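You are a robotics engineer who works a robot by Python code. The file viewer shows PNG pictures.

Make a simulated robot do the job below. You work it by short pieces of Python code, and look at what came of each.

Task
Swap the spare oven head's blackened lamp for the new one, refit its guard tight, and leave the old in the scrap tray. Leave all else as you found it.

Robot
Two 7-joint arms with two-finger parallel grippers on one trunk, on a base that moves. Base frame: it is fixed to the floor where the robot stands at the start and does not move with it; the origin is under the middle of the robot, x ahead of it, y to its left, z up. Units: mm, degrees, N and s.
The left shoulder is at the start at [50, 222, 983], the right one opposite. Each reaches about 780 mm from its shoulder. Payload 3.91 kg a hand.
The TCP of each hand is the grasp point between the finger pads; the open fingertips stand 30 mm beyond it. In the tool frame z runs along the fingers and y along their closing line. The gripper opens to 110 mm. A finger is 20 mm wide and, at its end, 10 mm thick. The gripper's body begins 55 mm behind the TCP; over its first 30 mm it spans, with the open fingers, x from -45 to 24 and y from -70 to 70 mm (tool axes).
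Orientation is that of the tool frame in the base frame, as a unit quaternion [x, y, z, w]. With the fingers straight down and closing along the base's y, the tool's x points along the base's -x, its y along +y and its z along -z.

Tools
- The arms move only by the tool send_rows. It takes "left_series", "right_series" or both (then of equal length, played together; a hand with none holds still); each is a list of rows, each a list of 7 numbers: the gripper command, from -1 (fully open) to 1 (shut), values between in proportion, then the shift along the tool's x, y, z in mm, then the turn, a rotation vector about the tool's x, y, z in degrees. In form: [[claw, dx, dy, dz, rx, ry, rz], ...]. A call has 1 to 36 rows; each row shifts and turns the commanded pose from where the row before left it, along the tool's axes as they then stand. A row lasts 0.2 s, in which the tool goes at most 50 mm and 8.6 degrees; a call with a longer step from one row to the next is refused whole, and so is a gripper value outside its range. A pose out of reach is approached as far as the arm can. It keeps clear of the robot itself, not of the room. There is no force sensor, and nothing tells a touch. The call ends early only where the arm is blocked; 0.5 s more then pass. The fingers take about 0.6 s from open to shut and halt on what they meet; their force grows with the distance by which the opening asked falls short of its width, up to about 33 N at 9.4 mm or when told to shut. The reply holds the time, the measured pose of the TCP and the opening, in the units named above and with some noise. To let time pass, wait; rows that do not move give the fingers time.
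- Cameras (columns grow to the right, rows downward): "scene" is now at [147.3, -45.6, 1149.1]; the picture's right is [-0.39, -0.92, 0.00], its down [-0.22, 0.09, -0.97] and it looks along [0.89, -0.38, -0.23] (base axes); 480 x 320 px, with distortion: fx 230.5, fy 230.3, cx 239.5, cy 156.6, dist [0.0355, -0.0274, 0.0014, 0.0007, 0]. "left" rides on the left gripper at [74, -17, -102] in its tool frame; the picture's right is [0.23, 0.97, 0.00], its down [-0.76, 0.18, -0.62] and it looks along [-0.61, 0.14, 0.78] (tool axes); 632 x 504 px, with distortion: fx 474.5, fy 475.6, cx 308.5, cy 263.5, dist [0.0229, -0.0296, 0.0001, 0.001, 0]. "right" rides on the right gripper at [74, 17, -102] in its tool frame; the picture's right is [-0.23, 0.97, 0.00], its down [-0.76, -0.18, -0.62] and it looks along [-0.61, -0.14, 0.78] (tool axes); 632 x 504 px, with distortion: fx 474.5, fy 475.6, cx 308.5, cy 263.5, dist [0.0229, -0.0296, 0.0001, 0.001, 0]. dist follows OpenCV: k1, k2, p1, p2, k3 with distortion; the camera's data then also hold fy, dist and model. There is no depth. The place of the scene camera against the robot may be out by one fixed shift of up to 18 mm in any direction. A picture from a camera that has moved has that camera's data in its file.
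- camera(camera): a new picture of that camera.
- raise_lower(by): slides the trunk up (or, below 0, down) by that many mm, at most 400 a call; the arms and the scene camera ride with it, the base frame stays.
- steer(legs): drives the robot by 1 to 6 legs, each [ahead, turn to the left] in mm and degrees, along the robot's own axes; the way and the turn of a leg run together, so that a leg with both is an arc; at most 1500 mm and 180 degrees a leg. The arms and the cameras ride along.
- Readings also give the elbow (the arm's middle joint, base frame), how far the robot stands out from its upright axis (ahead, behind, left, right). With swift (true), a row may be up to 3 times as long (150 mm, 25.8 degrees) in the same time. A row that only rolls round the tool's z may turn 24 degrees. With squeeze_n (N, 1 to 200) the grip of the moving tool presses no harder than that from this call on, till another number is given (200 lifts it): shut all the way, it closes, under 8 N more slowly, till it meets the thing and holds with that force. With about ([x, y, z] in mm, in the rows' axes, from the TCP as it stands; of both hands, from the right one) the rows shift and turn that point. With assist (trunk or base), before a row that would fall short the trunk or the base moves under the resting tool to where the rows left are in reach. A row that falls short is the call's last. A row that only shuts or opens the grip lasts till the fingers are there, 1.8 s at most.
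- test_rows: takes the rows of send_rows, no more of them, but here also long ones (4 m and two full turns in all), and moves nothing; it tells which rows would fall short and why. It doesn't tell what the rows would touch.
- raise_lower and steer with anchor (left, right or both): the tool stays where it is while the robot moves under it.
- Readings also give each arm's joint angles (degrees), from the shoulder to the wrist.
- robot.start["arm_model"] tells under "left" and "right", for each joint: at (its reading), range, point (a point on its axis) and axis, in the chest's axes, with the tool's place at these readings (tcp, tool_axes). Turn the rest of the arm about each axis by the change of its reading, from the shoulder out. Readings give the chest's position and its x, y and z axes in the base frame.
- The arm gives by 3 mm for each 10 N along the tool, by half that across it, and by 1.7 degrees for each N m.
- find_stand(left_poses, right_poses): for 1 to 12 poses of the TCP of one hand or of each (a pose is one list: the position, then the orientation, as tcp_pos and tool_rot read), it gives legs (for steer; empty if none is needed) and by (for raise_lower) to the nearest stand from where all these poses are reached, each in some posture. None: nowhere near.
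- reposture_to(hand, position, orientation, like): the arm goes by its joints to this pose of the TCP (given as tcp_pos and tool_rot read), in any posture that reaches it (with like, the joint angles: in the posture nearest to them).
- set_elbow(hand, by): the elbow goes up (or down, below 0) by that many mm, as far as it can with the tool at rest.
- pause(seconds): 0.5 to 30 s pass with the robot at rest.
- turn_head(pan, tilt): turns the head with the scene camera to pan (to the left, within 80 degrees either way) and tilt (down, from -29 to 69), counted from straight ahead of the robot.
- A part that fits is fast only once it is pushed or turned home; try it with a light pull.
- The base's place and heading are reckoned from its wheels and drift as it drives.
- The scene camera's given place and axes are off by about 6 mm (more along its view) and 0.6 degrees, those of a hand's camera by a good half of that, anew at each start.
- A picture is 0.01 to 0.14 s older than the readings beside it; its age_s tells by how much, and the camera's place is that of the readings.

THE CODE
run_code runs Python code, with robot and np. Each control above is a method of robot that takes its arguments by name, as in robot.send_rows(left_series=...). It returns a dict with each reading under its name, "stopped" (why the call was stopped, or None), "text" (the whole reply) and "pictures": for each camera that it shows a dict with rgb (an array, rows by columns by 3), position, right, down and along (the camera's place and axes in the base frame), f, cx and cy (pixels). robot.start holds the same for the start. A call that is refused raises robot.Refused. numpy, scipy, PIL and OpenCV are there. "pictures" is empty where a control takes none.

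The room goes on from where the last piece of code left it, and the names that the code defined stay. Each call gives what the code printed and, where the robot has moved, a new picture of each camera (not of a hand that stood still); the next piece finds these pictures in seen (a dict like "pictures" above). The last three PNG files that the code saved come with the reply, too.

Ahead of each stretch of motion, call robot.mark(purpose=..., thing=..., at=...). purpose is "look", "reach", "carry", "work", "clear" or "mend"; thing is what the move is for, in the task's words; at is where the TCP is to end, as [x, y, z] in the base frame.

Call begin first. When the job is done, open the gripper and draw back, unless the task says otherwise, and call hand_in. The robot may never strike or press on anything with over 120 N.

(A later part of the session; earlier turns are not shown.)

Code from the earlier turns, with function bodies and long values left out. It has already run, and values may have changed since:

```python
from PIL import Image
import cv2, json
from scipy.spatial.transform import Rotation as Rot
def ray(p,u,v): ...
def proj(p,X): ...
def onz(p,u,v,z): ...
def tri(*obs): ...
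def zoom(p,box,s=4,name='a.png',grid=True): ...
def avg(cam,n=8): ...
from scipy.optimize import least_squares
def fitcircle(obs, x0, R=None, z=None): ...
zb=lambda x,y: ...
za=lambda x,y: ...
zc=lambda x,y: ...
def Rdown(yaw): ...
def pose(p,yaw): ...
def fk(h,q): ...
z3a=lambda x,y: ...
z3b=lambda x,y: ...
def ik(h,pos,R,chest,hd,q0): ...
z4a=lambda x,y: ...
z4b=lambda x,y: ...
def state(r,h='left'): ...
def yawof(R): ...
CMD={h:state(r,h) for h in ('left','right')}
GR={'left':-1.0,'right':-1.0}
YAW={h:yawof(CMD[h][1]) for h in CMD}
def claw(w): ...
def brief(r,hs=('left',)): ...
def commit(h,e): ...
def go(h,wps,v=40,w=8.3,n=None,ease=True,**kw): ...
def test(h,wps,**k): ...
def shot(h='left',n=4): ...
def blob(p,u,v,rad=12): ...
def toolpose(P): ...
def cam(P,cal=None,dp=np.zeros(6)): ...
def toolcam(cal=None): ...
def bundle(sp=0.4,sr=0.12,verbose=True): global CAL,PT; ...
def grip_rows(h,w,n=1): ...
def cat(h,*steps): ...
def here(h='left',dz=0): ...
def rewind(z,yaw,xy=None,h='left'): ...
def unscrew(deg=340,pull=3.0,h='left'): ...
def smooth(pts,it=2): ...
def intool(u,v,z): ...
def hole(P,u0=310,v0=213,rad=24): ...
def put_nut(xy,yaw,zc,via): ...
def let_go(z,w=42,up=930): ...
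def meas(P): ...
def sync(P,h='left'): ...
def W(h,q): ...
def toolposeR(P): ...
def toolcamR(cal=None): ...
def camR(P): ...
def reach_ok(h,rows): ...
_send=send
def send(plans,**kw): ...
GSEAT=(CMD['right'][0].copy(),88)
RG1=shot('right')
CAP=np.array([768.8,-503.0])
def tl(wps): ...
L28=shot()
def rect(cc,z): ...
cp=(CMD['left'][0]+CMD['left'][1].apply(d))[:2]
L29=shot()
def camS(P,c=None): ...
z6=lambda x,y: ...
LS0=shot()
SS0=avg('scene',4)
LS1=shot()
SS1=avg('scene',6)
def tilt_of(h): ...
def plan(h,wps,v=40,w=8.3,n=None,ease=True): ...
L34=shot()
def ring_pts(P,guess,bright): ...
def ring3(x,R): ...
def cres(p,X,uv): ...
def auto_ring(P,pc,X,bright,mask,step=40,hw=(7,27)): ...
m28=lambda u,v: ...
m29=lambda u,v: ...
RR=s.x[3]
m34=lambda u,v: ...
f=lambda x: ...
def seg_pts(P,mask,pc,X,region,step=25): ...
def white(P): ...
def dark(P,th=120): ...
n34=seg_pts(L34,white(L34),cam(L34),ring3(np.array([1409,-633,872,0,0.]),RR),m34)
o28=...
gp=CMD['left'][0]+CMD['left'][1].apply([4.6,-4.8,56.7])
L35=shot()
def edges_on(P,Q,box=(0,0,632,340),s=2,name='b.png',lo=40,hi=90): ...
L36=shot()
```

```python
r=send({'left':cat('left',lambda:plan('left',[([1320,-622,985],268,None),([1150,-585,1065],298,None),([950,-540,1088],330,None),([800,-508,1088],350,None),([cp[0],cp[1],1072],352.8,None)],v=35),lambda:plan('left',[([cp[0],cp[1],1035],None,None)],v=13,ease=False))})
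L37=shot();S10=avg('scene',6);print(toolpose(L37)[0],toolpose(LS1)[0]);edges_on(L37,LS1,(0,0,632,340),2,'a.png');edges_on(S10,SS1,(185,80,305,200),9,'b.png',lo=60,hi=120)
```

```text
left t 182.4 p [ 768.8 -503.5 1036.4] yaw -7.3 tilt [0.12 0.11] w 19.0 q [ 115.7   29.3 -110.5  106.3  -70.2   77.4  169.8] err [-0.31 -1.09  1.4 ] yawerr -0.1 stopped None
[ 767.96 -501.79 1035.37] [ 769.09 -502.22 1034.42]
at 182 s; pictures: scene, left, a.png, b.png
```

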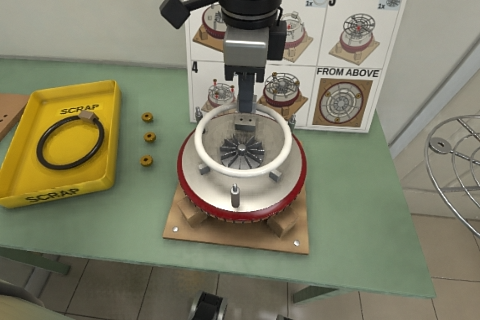

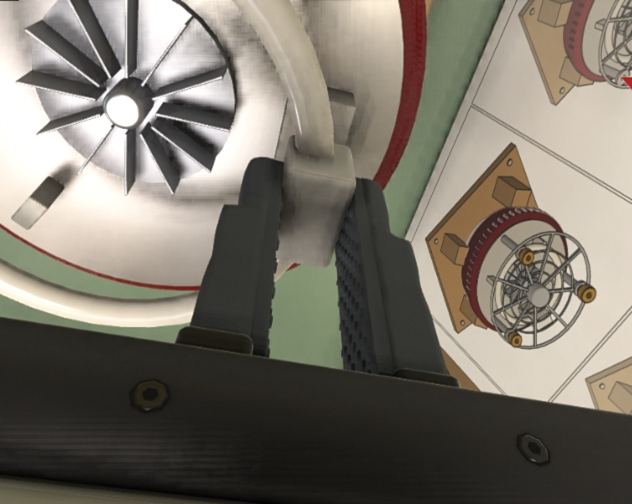

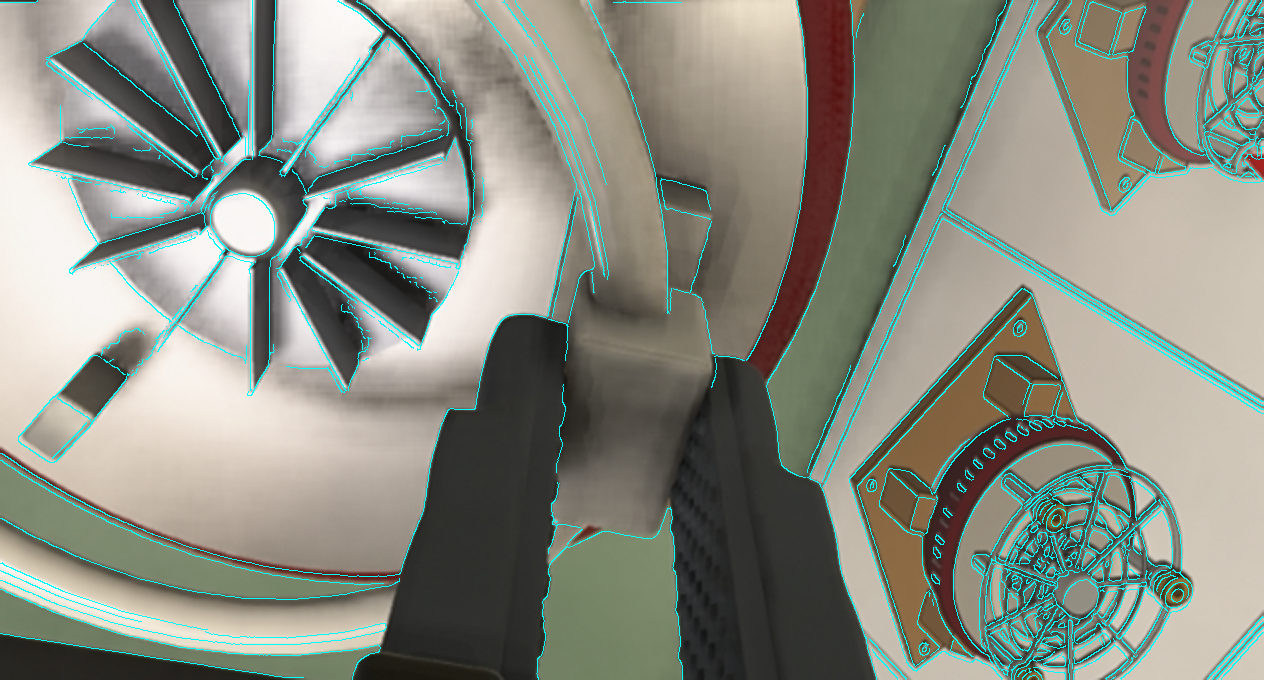

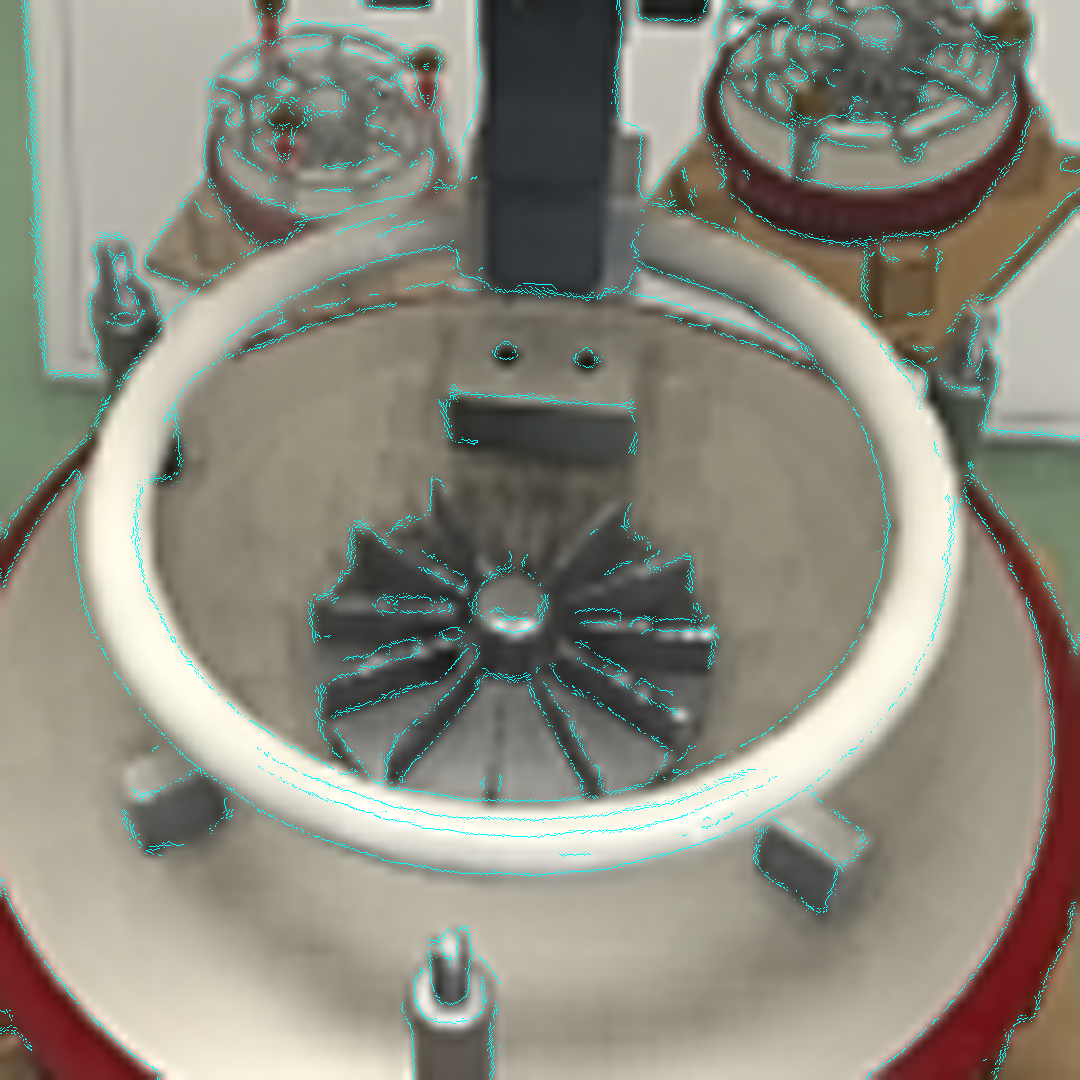

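```python
cardP=np.array([[895.8,-611.2,852],[471,-556,852],[885.5,-797,1113]])
def card_hit(pc,u,v):
    o,d=ray(pc,u,v);n=np.cross(cardP[1]-cardP[0],cardP[2]-cardP[0]);return o+d*((cardP[0]-o)@n)/(d@n)
def relpose(Pref,Pnew,camf,regions,sr=0.15):
    """shift (base frame) and turn of the hand in Pnew against Pref, from still features"""
    g0=cv2.cvtColor(Pref['rgb'],cv2.COLOR_RGB2GRAY);g1=cv2.cvtColor(Pnew['rgb'],cv2.COLOR_RGB2GRAY)
    def hp(g): 
        g=g.astype(np.float32);d=g-cv2.GaussianBlur(g,(0,0),6);return np.clip(128+60*d/np.sqrt(cv2.GaussianBlur(d*d,(0,0),8)+30),0,255).astype(np.uint8)
    g0,g1=hp(g0),hp(g1);pc=camf(Pref);X=[];U=[]
    for (box,z) in regions:
        m=np.zeros_like(g0);m[box[1]:box[3],box[0]:box[2]]=255
        p0=cv2.goodFeaturesToTrack(g0,40,0.15,6,mask=m)
        if p0 is None: continue
        p1,st,_=cv2.calcOpticalFlowPyrLK(g0,g1,p0,None,winSize=(13,13),maxLevel=2);pb,_,_=cv2.calcOpticalFlowPyrLK(g1,g0,p1,None,winSize=(13,13),maxLevel=2)
        k=(st[:,0]==1)&(np.linalg.norm(pb-p0,axis=2)[:,0]<0.3)
        print(box,k.sum(),np.median((p1-p0)[k,0],0) if k.any() else '')
        for a_,b_ in zip(p0[k,0],p1[k,0]): X.append(card_hit(pc,*a_) if z=='card' else onz(pc,*a_,z));U.append(b_)
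    X=np.array(X);U=np.array(U);t0=Pref['tcp'][0]
    def f(x):
        Rr=Rot.from_rotvec(np.radians(x[3:]));q=dict(pc);q.update(position=t0+Rr.apply(pc['position']-t0)+x[:3],right=Rr.apply(pc['right']),down=Rr.apply(pc['down']),along=Rr.apply(pc['along']))
        return np.r_[((proj(q,X)-U)/0.25).ravel(),x[3:]/sr]
    s=least_squares(f,np.zeros(6),loss='soft_l1');print('shift',s.x[:3],'turn',s.x[3:],'res',np.median(abs(s.fun))*0.25);return s.x
REG=[((10,0,230,200),968),((5,170,75,235),972),((335,85,362,125),966),((440,0,632,340),'card')]
x=relpose(LS1,L37,cam,REG)
x0=relpose(LS0,LS1,cam,[]) if 0 else None
zoom(L37,(250,100,390,290),6,'a.png');zoom(LS1,(250,100,390,290),6,'b.png')
```

```text
(10, 0, 230, 200) 38 [ 1.23 -1.5 ]
(5, 170, 75, 235) 6 [ 1.62 -1.44]
(335, 85, 362, 125) 2 [-0.04 -2.35]
(440, 0, 632, 340) 40 [ 0.22 -2.04]
shift [-0.37  0.09  1.12] turn [-0.01 -0.05 -0.15] res 0.05241893537595388
at 182 s; pictures: a.png, b.png
```

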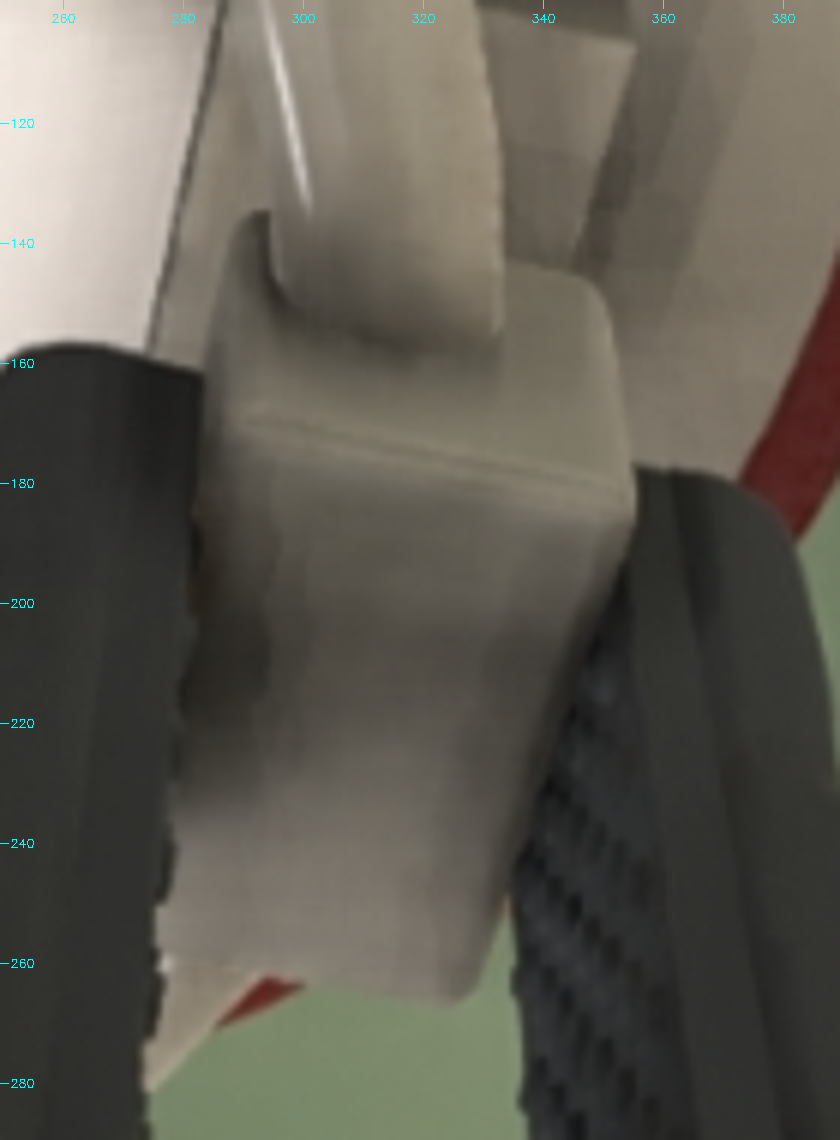

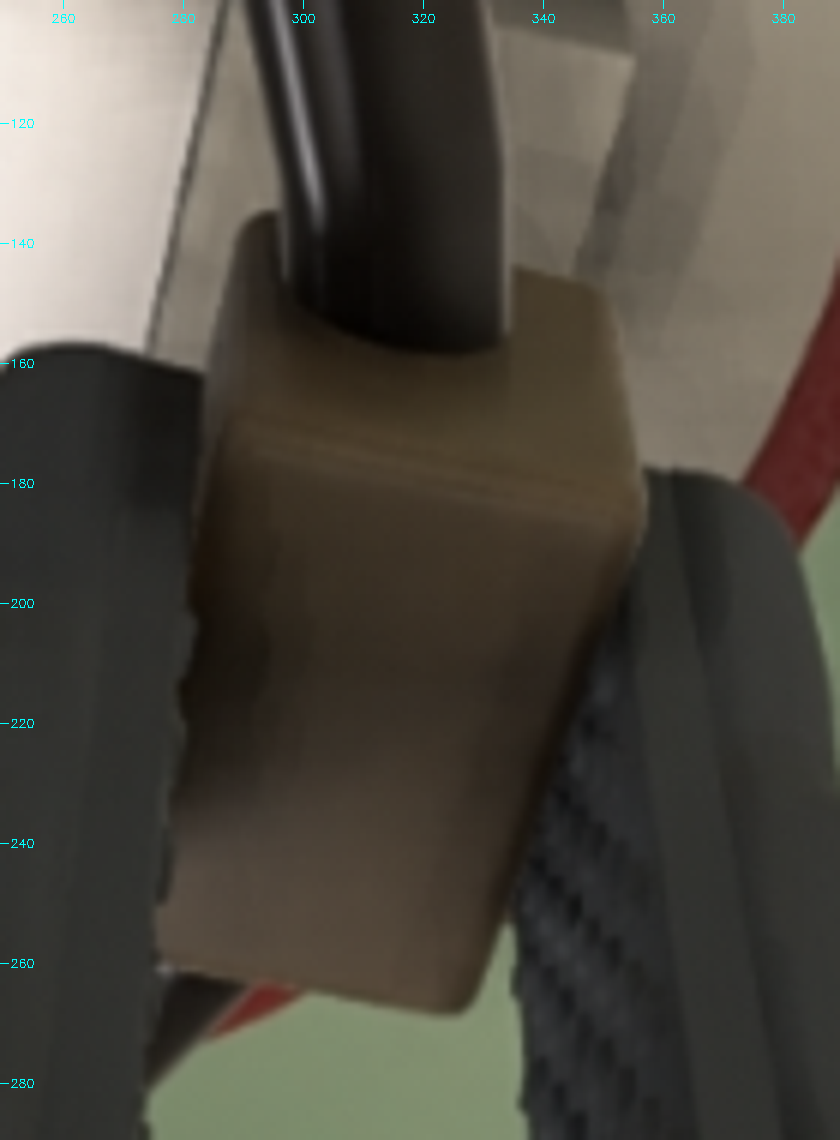

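```python
def tube_centre(P,pc,X,sign,idx):
    c=proj(pc,X);g=P['rgb'].astype(np.float32).mean(2);out=[]
    for i in idx:
        u,v=c[i];tg=c[(i+1)%2880]-c[i-1];a=np.arctan2(tg[1],tg[0])+np.pi/2
        t=np.arange(-8,8.01,0.1);xs=(u+t*np.cos(a)).astype(np.float32);ys=(v+t*np.sin(a)).astype(np.float32)
        s=sign*cv2.remap(g,xs[None],ys[None],cv2.INTER_CUBIC)[0];dd=np.gradient(np.convolve(s,np.ones(7)/7,'same'));dd[:6]=dd[-6:]=0
        i0=np.argmax(np.where((t<-1.8)&(t>-5.5),dd,-1e9));j0=np.argmin(np.where((t>1.8)&(t<5.5),dd,1e9))
        out.append(((xs[i0]+xs[j0])/2,(ys[i0]+ys[j0])/2,t[j0]-t[i0]))
    return np.array(out)
idx=[i%2880 for i in range(-150,1500,30)]
for P_,sg in ((SS1,-1),(S10,1)):
    pc=camS(P_);pp=tube_centre(P_,pc,ring3(np.array([777.5,-437,1004,0,0.]),RR),sg,idx)
    s=least_squares(lambda x:cres(pc,ring3(np.r_[x,1004,0,0],RR),pp)*4,[777.5,-437],loss='soft_l1');print(s.x,np.median(abs(s.fun))/4,np.median(pp[:,2]))
g0=cv2.cvtColor(SS1['rgb'],cv2.COLOR_RGB2GRAY);g1=cv2.cvtColor(S10['rgb'],cv2.COLOR_RGB2GRAY)
p0=np.array([[[240.7,118.4]],[[249.6,119.2]],[[241,146]],[[176,229]],[[296,242]],[[235,188]]],np.float32)
print((cv2.calcOpticalFlowPyrLK(g0,g1,p0,None,winSize=(7,7),maxLevel=0)[0]-p0)[:,0])
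```

```text
[ 777.91 -438.7 ] 0.10382420131999469 7.499999999999973
[ 776.09 -438.45] 0.1306260696609635 7.099999999999975
[[ 0.08  0.57]
 [-0.06  0.35]
 [ 0.06  0.4 ]
 [ 0.09  0.19]
 [-0.37  0.36]
 [-0.02  0.62]]
at 182 s; pictures: none, as the robot has not moved
```

```python
ip=np.array(cp)+1.4*np.array([0.992,-0.125])
robot.mark(purpose='work',thing='new lamp',at=[ip[0],ip[1],1008])
r=send({'left':cat('left',lambda:plan('left',[([ip[0],ip[1],1026],352.9,None)],v=5,ease=False),lambda:plan('left',[([ip[0],ip[1],1016],None,None)],v=2.6,ease=False))})
L38=shot();S11=avg('scene',6);print(toolpose(L38)[0])
REG0=[((10,0,215,240),968),((335,110,365,150),966),((440,0,632,340),'card')]
x=relpose(LS0,L38,cam,REG0)
zoom(S11,(215,90,275,140),14,'a.png');edges_on(L38,L37,(0,0,632,340),2,'b.png')
```

```text
left t 183.8 p [ 770.7 -503.7 1016.8] yaw -7.3 tilt [0.01 0.23] w 19.0 q [ 113.8   29.4 -111.9  107.   -72.5   75.4  170.3] err [ 0.2  -1.12  0.8 ] yawerr -0.2 stopped None
[ 769.29 -503.79 1015.49]
(10, 0, 215, 240) 31 [ 9.52 -6.54]
(335, 110, 365, 150) 3 [-2.48 -7.27]
(440, 0, 632, 340) 34 [-5.84 -8.49]
shift [ 1.29 -0.03  8.86] turn [ 0.07  0.07 -0.22] res 0.11205022900763376
at 184 s; pictures: scene, left, a.png, b.png
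```

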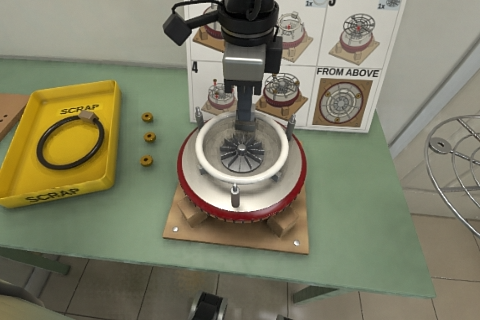

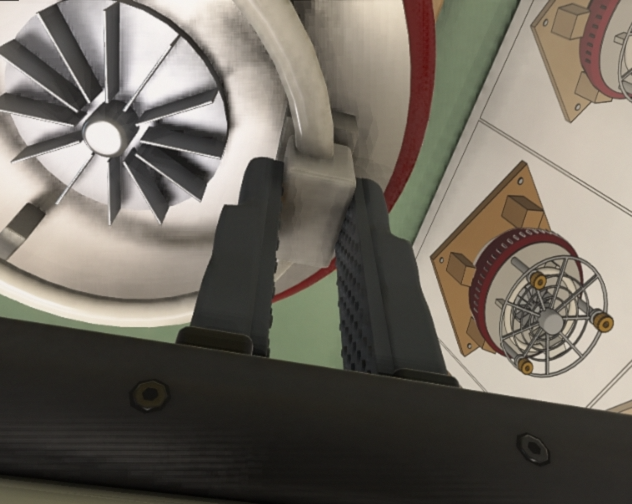

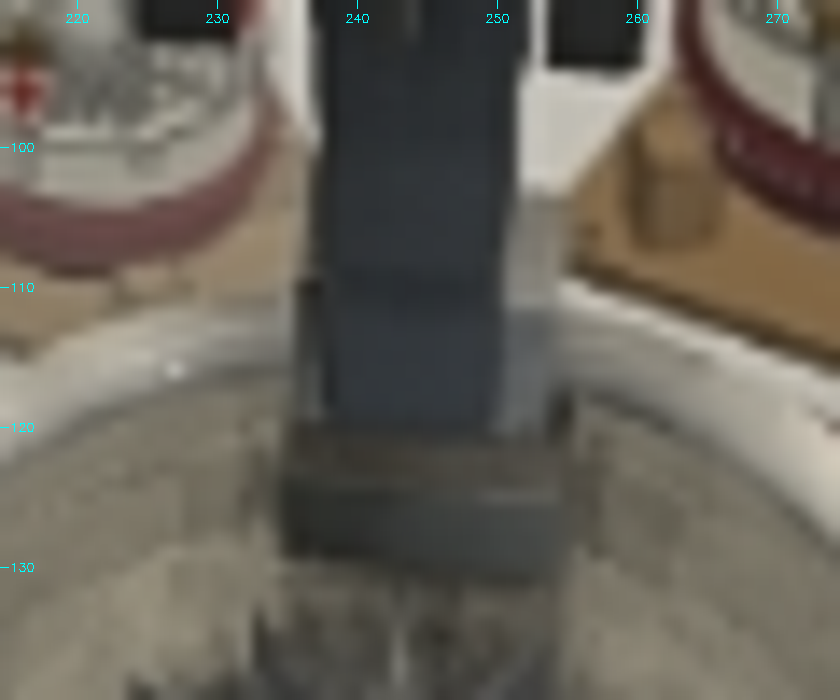

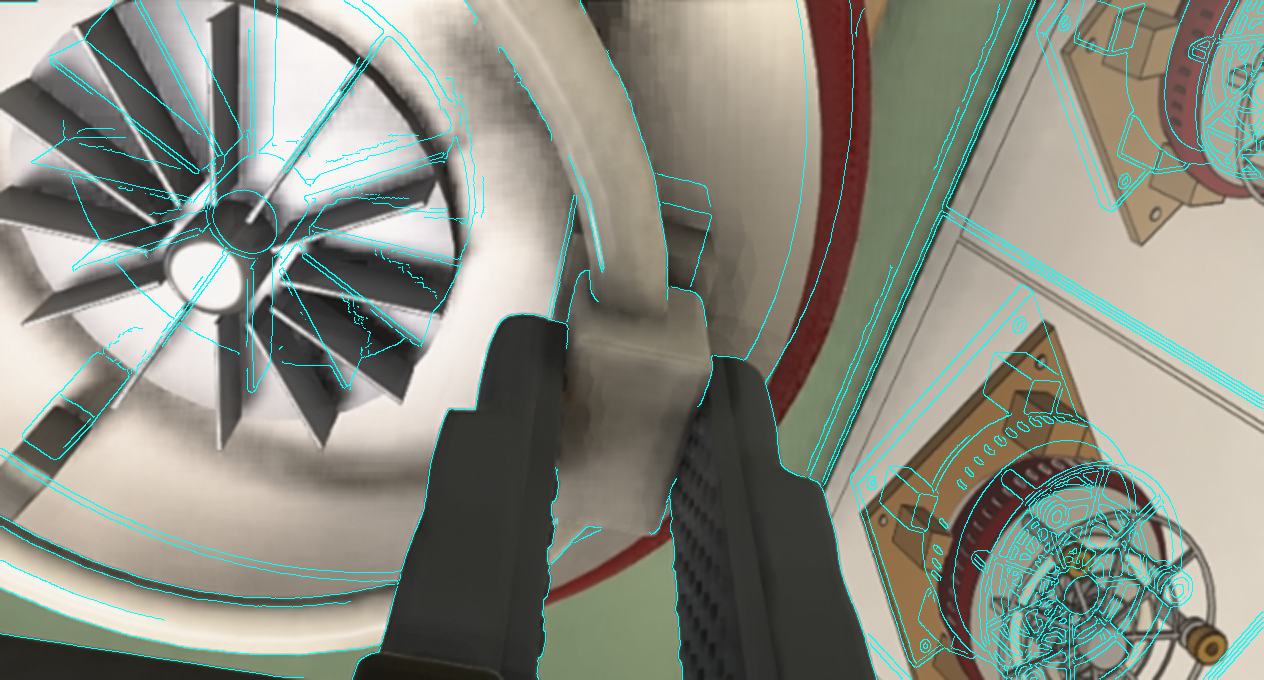

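```python
r=go('left',[([ip[0],ip[1],1003.5],None,None)],v=2.6,ease=False)
L39=shot();S12=avg('scene',6);print(toolpose(L39)[0])
x=relpose(LS0,L39,cam,REG0)
edges_on(S12,SS0,(185,85,305,205),9,'a.png',lo=60,hi=120);edges_on(L39,LS0,(0,0,632,340),2,'b.png')
```

```text
left t 185.1 p [ 770.1 -503.3 1010.3] yaw -7.3 tilt [-0.11  0.01] w 19.0 q [ 113.    29.2 -112.2  107.   -73.5   74.6  170.6] err [-0.4  -0.72  6.8 ] yawerr -0.2 stopped None
[ 770.08 -502.84 1010.22]
(10, 0, 215, 240) 36 [1.72 0.7 ]
(335, 110, 365, 150) 4 [-1.66 -0.77]
(440, 0, 632, 340) 40 [-1.71 -2.43]
shift [ 0.79 -0.05  1.73] turn [-0.14  0.14 -0.22] res 0.07442009178998887
at 185 s; pictures: scene, left, a.png, b.png
```

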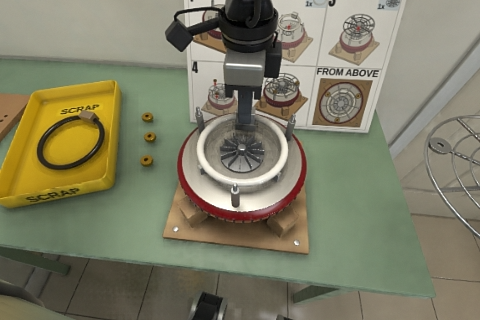

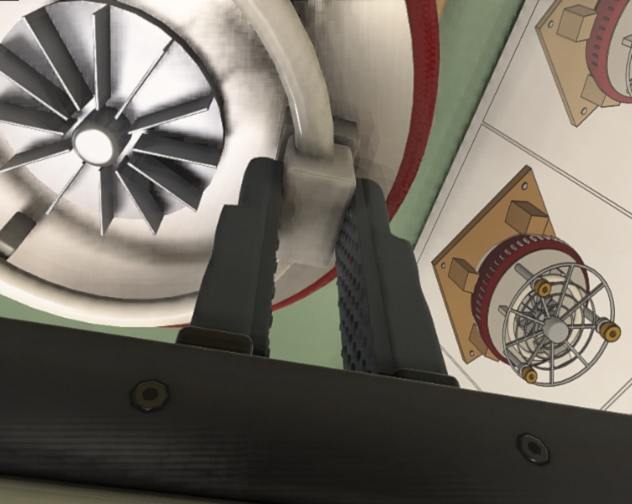

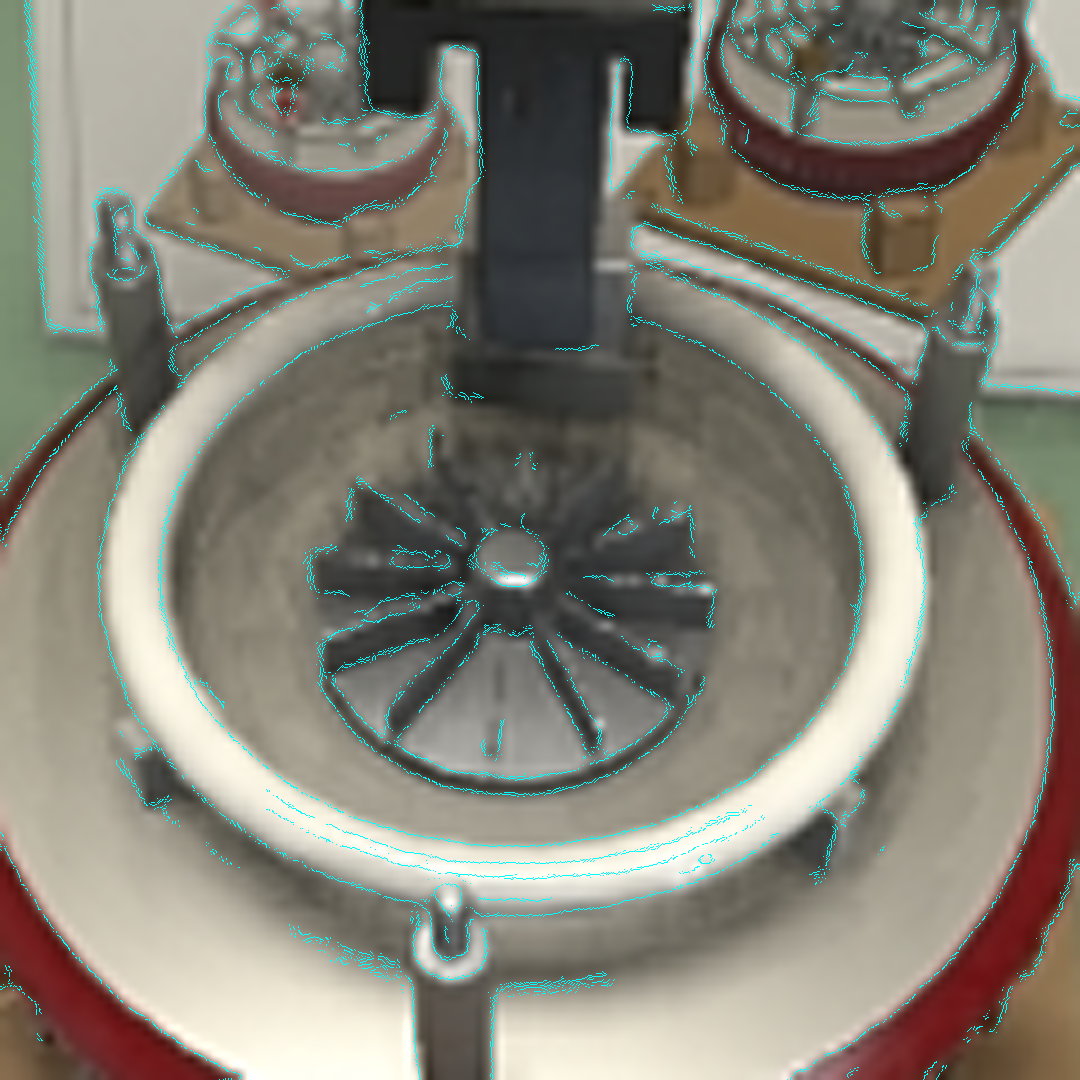

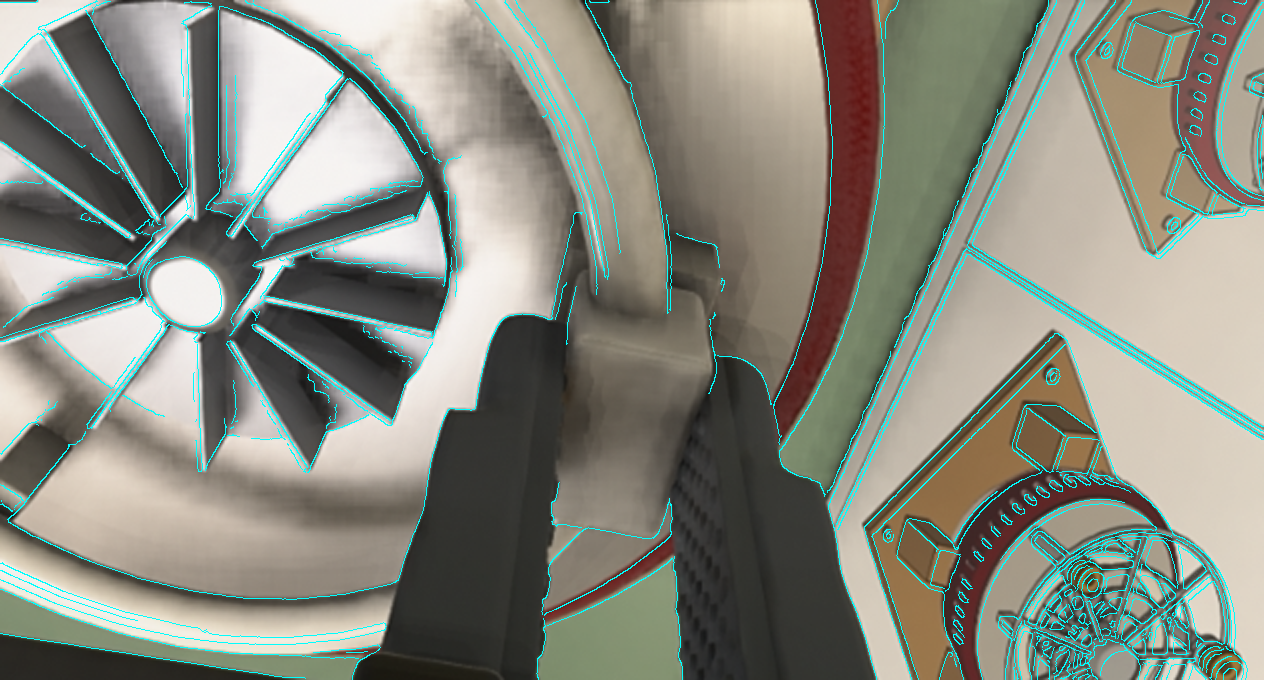

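```python
r=go('left',[([ip[0],ip[1],1011.0],None,None)],v=3,ease=False)
L40=shot();print(toolpose(L40)[0])
x=relpose(L39,L40,cam,REG0);x=relpose(LS0,L40,cam,REG0)
zoom(L40,(250,100,390,290),6,'a.png');zoom(LS0,(250,100,390,290),6,'b.png')
```

```text
left t 186.0 p [ 770.1 -503.3 1010.3] yaw -7.3 tilt [-0.11  0.01] w 19.0 q [ 113.2   29.4 -112.2  107.3  -73.4   74.6  170.7] err [-0.4  -0.72 -0.7 ] yawerr -0.2 stopped None
[ 770.09 -502.91 1010.21]
(10, 0, 215, 240) 31 [ 0.06 -0.02]
(335, 110, 365, 150) 7 [-0.02  0.01]
(440, 0, 632, 340) 40 [0.09 0.04]
shift [ 0.01 -0.02  0.01] turn [ 0.03  0.01 -0.  ] res 0.01238040024276188
(10, 0, 215, 240) 36 [1.72 0.7 ]
(335, 110, 365, 150) 4 [-1.65 -0.74]
(440, 0, 632, 340) 40 [-1.63 -2.41]
shift [ 0.8  -0.06  1.73] turn [-0.12  0.16 -0.22] res 0.07431114068296552
at 186 s; pictures: scene, a.png, b.png
```

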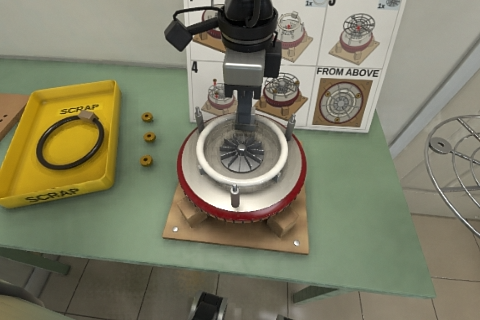

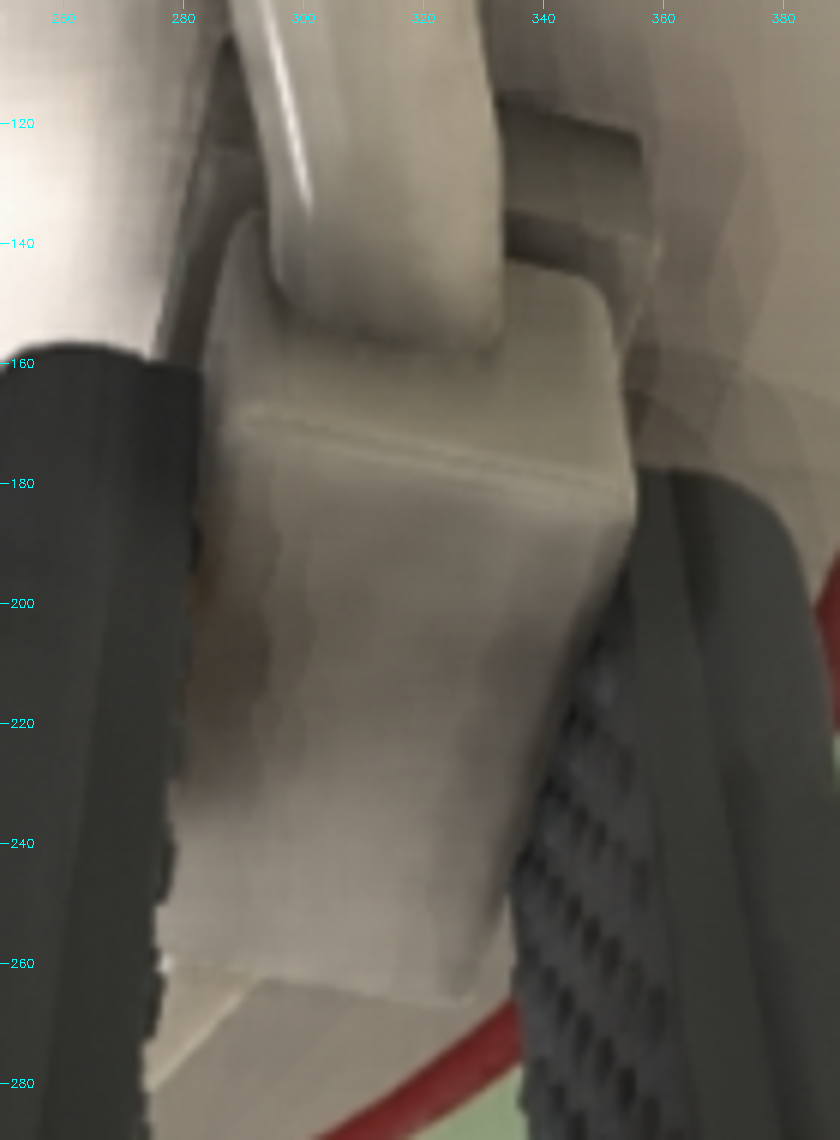

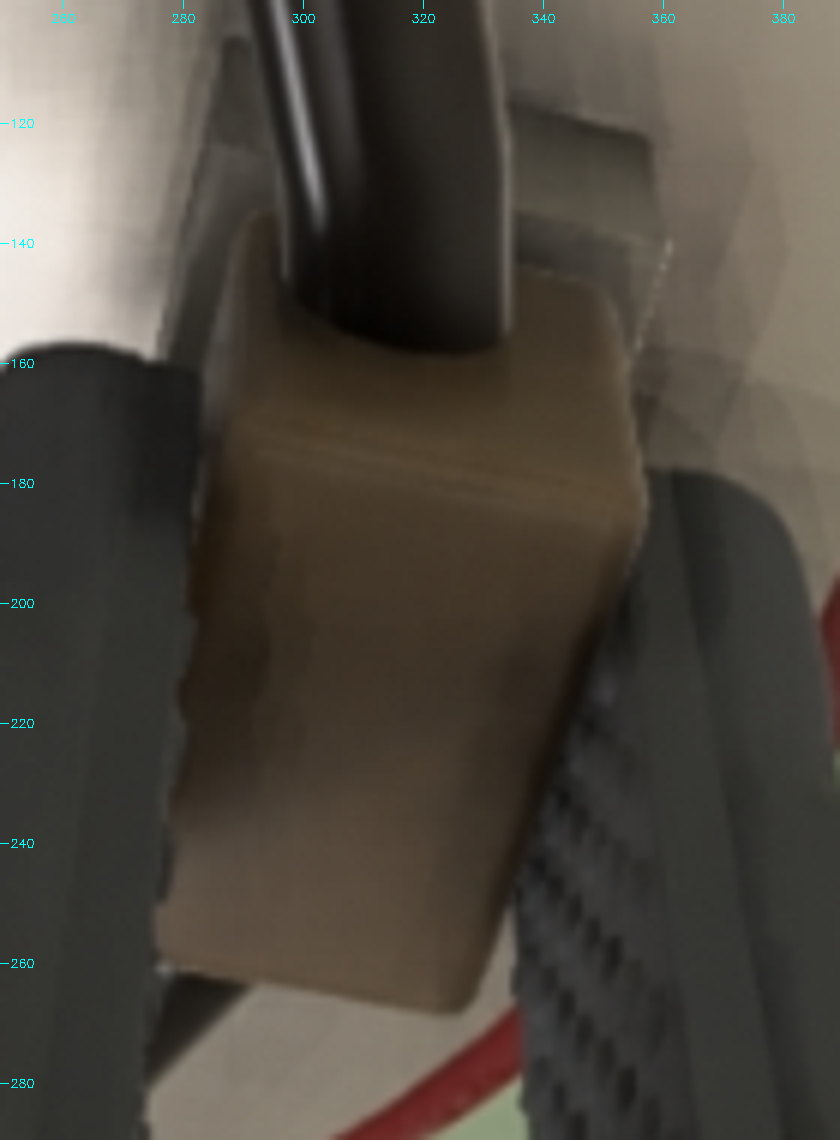

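```python
r=go('left',[([ip[0],ip[1],1012.3],None,None)],n=1)
L41=shot();print(toolpose(L41)[0])
x=relpose(L39,L41,cam,REG0)
```

```text
left t 186.4 p [ 770.1 -503.3 1010.3] yaw -7.3 tilt [-0.11  0.01] w 19.0 q [ 113.2   29.4 -112.2  107.3  -73.4   74.6  170.8] err [-0.4  -0.72 -2.  ] yawerr -0.2 stopped None
[ 769.99 -502.9  1010.21]
(10, 0, 215, 240) 31 [ 0.07 -0.04]
(335, 110, 365, 150) 7 [-0.02  0.01]
(440, 0, 632, 340) 40 [0.11 0.06]
shift [ 0.02 -0.03  0.03] turn [ 0.04  0.01 -0.  ] res 0.014455344277223503
at 186 s; pictures: scene
```

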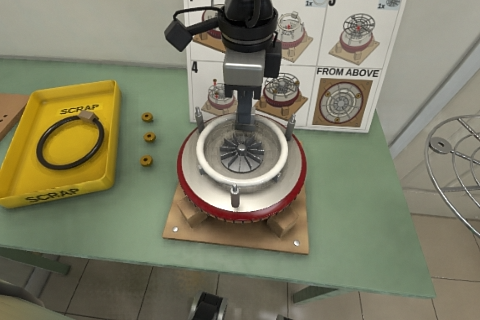

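```python
robot.mark(purpose='clear',thing='new lamp',at=[CAP[0],CAP[1],1065])
r=send({'left':cat('left',lambda:plan('left',[([ip[0],ip[1],1009.8],None,None)],n=1),lambda:grip_rows('left',38),lambda:plan('left',[([CAP[0],CAP[1],1065],352.4,42)],v=20))})
L42=shot();S13=avg('scene',6)
x=relpose(L28,L42,cam,[((40,0,240,170),968),((440,0,632,340),'card')])
edges_on(L42,L28,(0,0,420,300),3,'a.png');zoom(S13,(170,85,310,225),7,'b.png')
```

```text
left t 188.2 p [ 768.8 -504.2 1065.6] yaw -7.3 tilt [-0.23  0.01] w 41.8 q [ 118.    29.8 -107.9  105.   -67.4   81.   168.6] err [ 0.  -1.2  0.6] yawerr 0.3 stopped None
(40, 0, 240, 170) 29 [ 0.39 -6.85]
(440, 0, 632, 340) 40 [-4.54  0.15]
shift [-0.27  0.55  0.8 ] turn [-0.18  0.45  1.23] res 0.05548287235615135
at 188 s; pictures: scene, left, a.png, b.png
```

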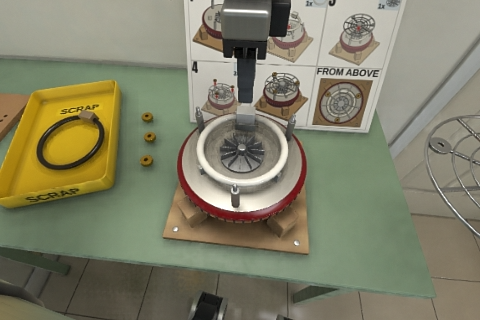

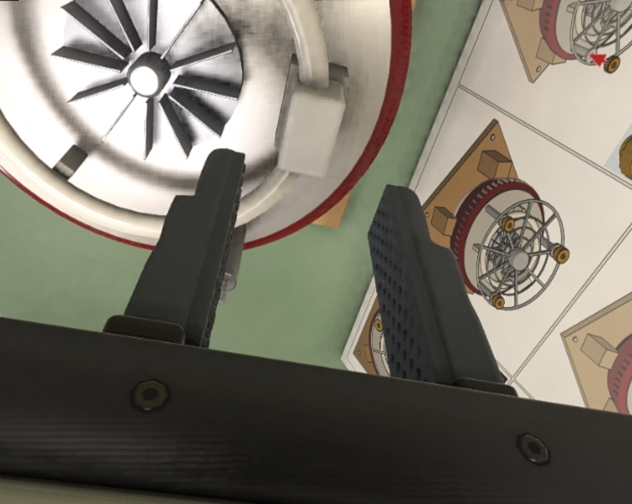

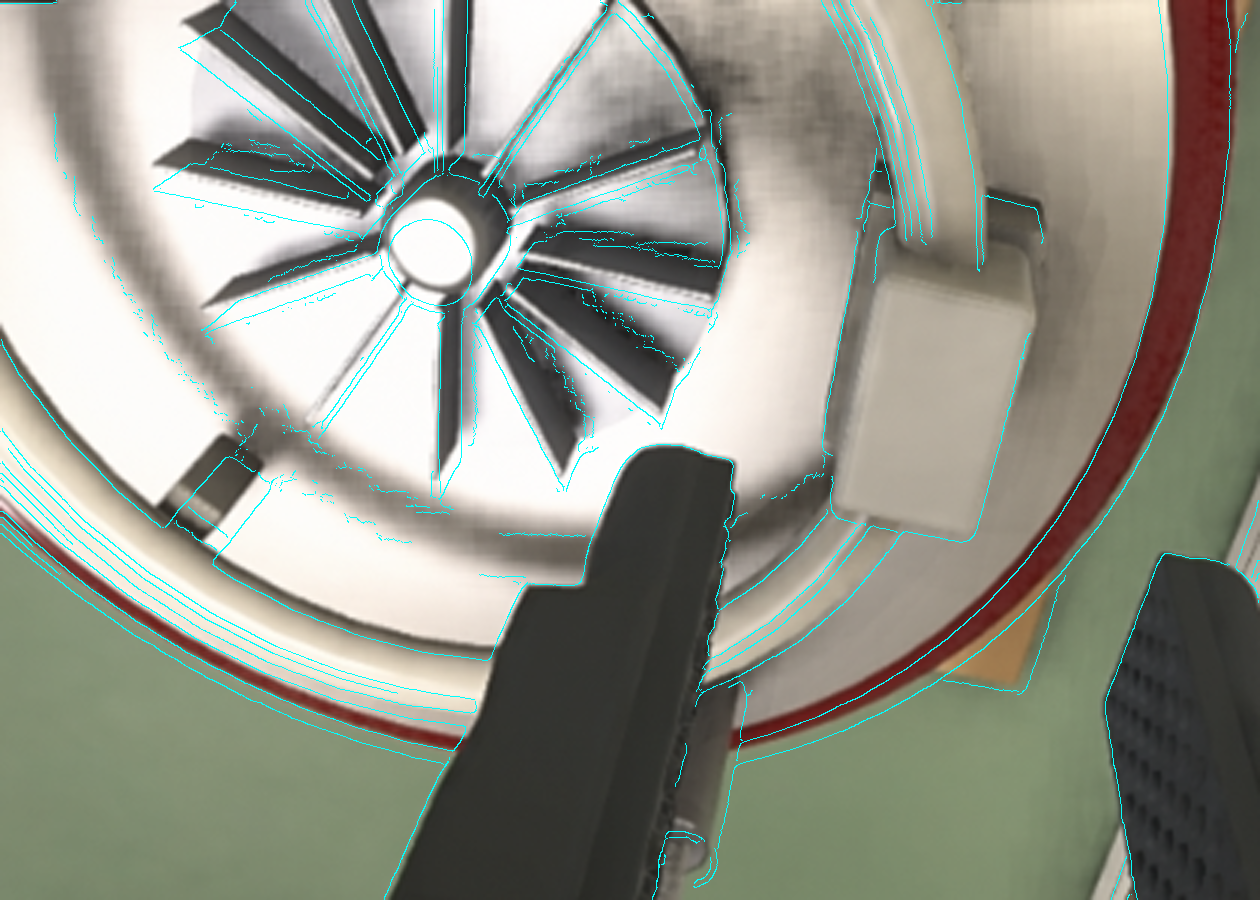

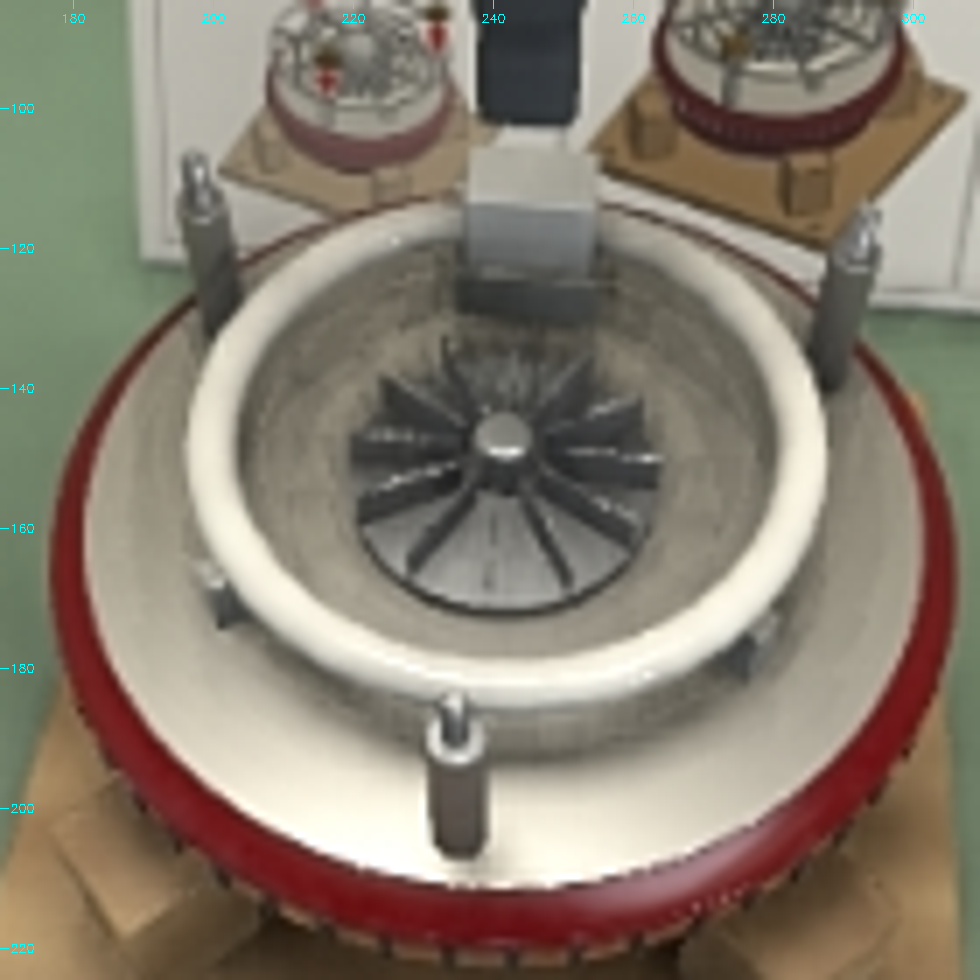

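```python
g=GSEAT[0]
robot.mark(purpose='carry',thing='guard',at=[g[0],g[1],1036])
pl=plan('left',[([800,-511,1078],353,None),([920,-545,1072],355,None),([972,-558,1030],355,None),([980.3,-559.7,930],355,42)],v=30)
pr=cat('right',lambda:([[GR['right'],0,0,0,0,0,0]]*2,(CMD['right'][0],CMD['right'][1],YAW['right'],GR['right'])),lambda:plan('right',[([560,-355,1085],88,None),([755,-430,1080],88,None),([g[0],g[1],1072],88,None)],v=32),lambda:plan('right',[([g[0],g[1],1060],88,None)],v=6,ease=False))
r=send({'left':pl,'right':pr})
R5=shot('right');L43=shot()
REGR=[((205,0,420,62),968),((15,295,110,395),'card'),((140,225,190,275),985),((490,180,540,235),985)]
edges_on(R5,RG1,(0,0,632,400),2,'a.png');print(hole(L43,312,144,18))
```

```text
Traceback (most recent call last):
  File "code77", line 6, in <module>
    r=send({'left':pl,'right':pr})
  File "code49", line 9, in send
    for h in plans: reach_ok(h,plans[h][0])
                    ~~~~~~~~^^^^^^^^^^^^^^^
  File "code49", line 6, in reach_ok
    if 'every row is in reach' not in t: raise RuntimeError(t)
                                         ^^^^^^^^^^^^^^^^^^^^^
RuntimeError: right hand would fall short: row 13 (row 13: the arm would meet the other arm; short by 16.0 mm and 0.0 degrees; the last pose is in reach with the trunk moved by -200.0 mm; with assist the robot looks for a place from which the rows are in reach)
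at 188 s; pictures: scene
```

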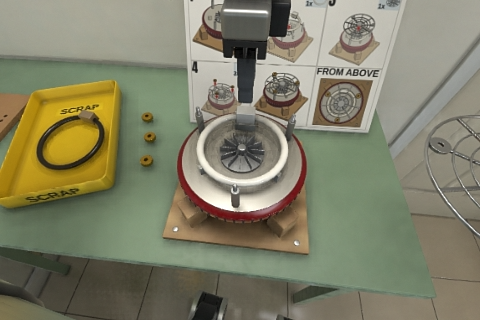

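```python
def send(plans,**kw):
    n=max(len(x[0]) for x in plans.values());a={h+'_series':rw+[[rw[-1][0],0,0,0,0,0,0]]*(n-len(rw)) for h,(rw,e) in plans.items()}
    t=robot.test_rows(**a)['text']
    if 'every row is in reach' not in t: raise RuntimeError(t)
    return _send(plans,**kw)
r=send({'left':pl,'right':pr})
R5=shot('right');L43=shot()
edges_on(R5,RG1,(0,0,632,400),2,'a.png');print(hole(L43,312,144,18))
```

```text
left t 191.4 p [ 981.9 -560.4  930. ] yaw -4.8 tilt [-0.12 -0.11] w 41.8 q [ 109.1   64.7 -123.5  110.8  -88.1   72.1  144.8] err [ 1.6 -0.7  0. ] yawerr 0.2 stopped None
right t 191.4 p [ 778.4 -438.1 1061.4] yaw 88.1 tilt [0. 0.] w 33.5 q [112.3   0.6 -96.7  94.2 111.9 -82.4  76.4] err [ 0.78 -0.73  1.4 ] yawerr 0.1 stopped None
[309.33 145.3   24.06  22.96]
at 191 s; pictures: scene, right, left, a.png
```

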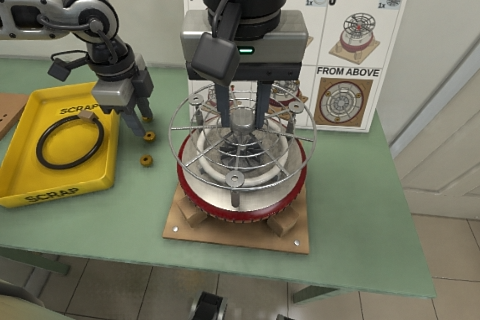

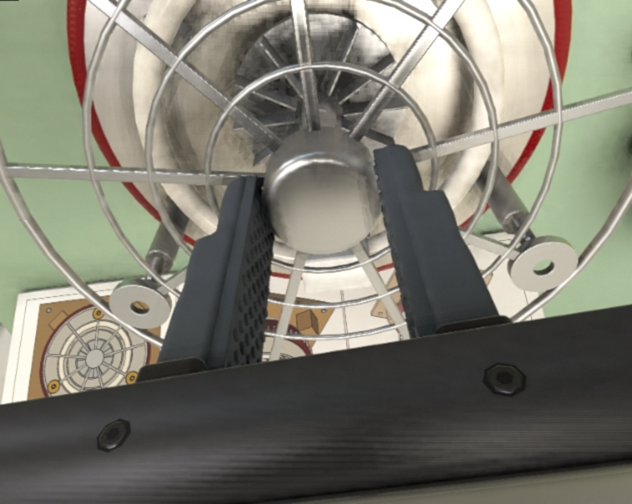

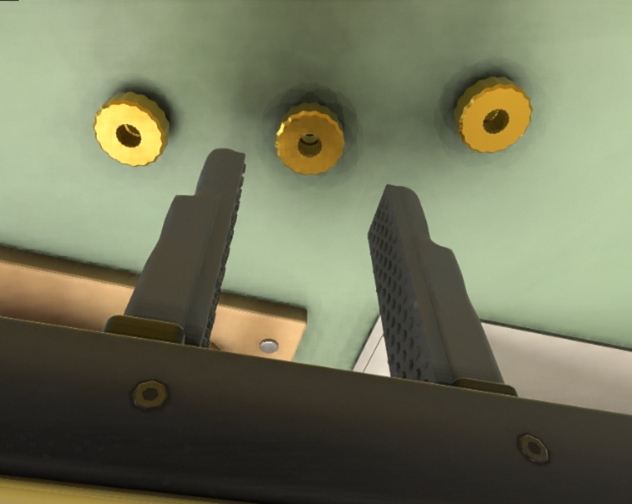

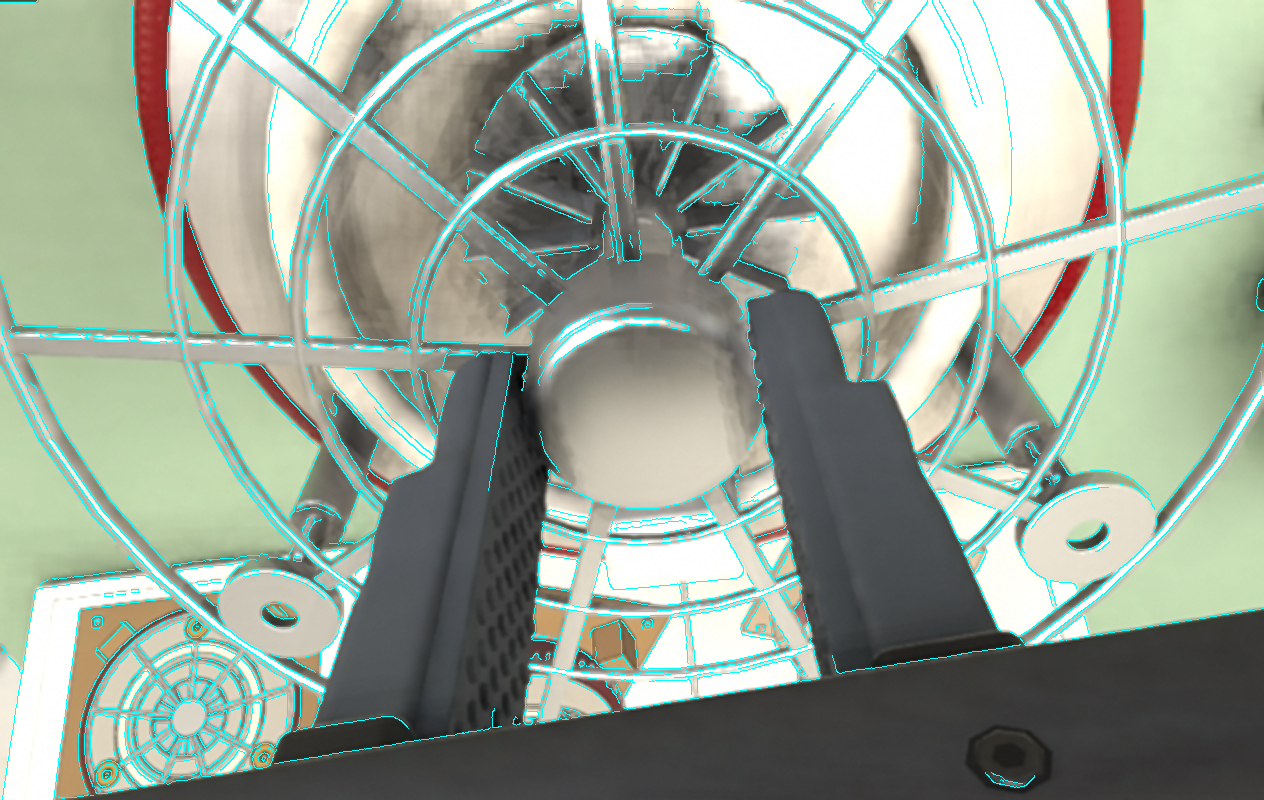

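```python
REGR=[((35,325,105,395),'card'),((143,248,176,270),998),((500,208,532,232),998),((290,305,335,333),'card'),((255,75,295,125),968),((325,80,385,125),968)]
x=relpose(RG1,R5,camR,REGR)
Image.fromarray(np.hstack([np.array(Image.fromarray(P_['rgb']).crop(b_).resize((480,560),Image.BICUBIC)) for b_ in [(100,220,220,360)] for P_ in (RG1,R5)])).save('a.png')
```

```text
(35, 325, 105, 395) 36 [ 0.35 -0.85]
(143, 248, 176, 270) 5 [ 0.66 -1.84]
(500, 208, 532, 232) 5 [ 0.61 -1.37]
(290, 305, 335, 333) 10 [ 0.16 -0.18]
(255, 75, 295, 125) 3 [ 0.55 -1.52]
(325, 80, 385, 125) 6 [ 0.29 -1.31]
shift [-0.2  -0.45  0.52] turn [0.09 0.06 0.02] res 0.12663150706418946
at 191 s; pictures: a.png
```

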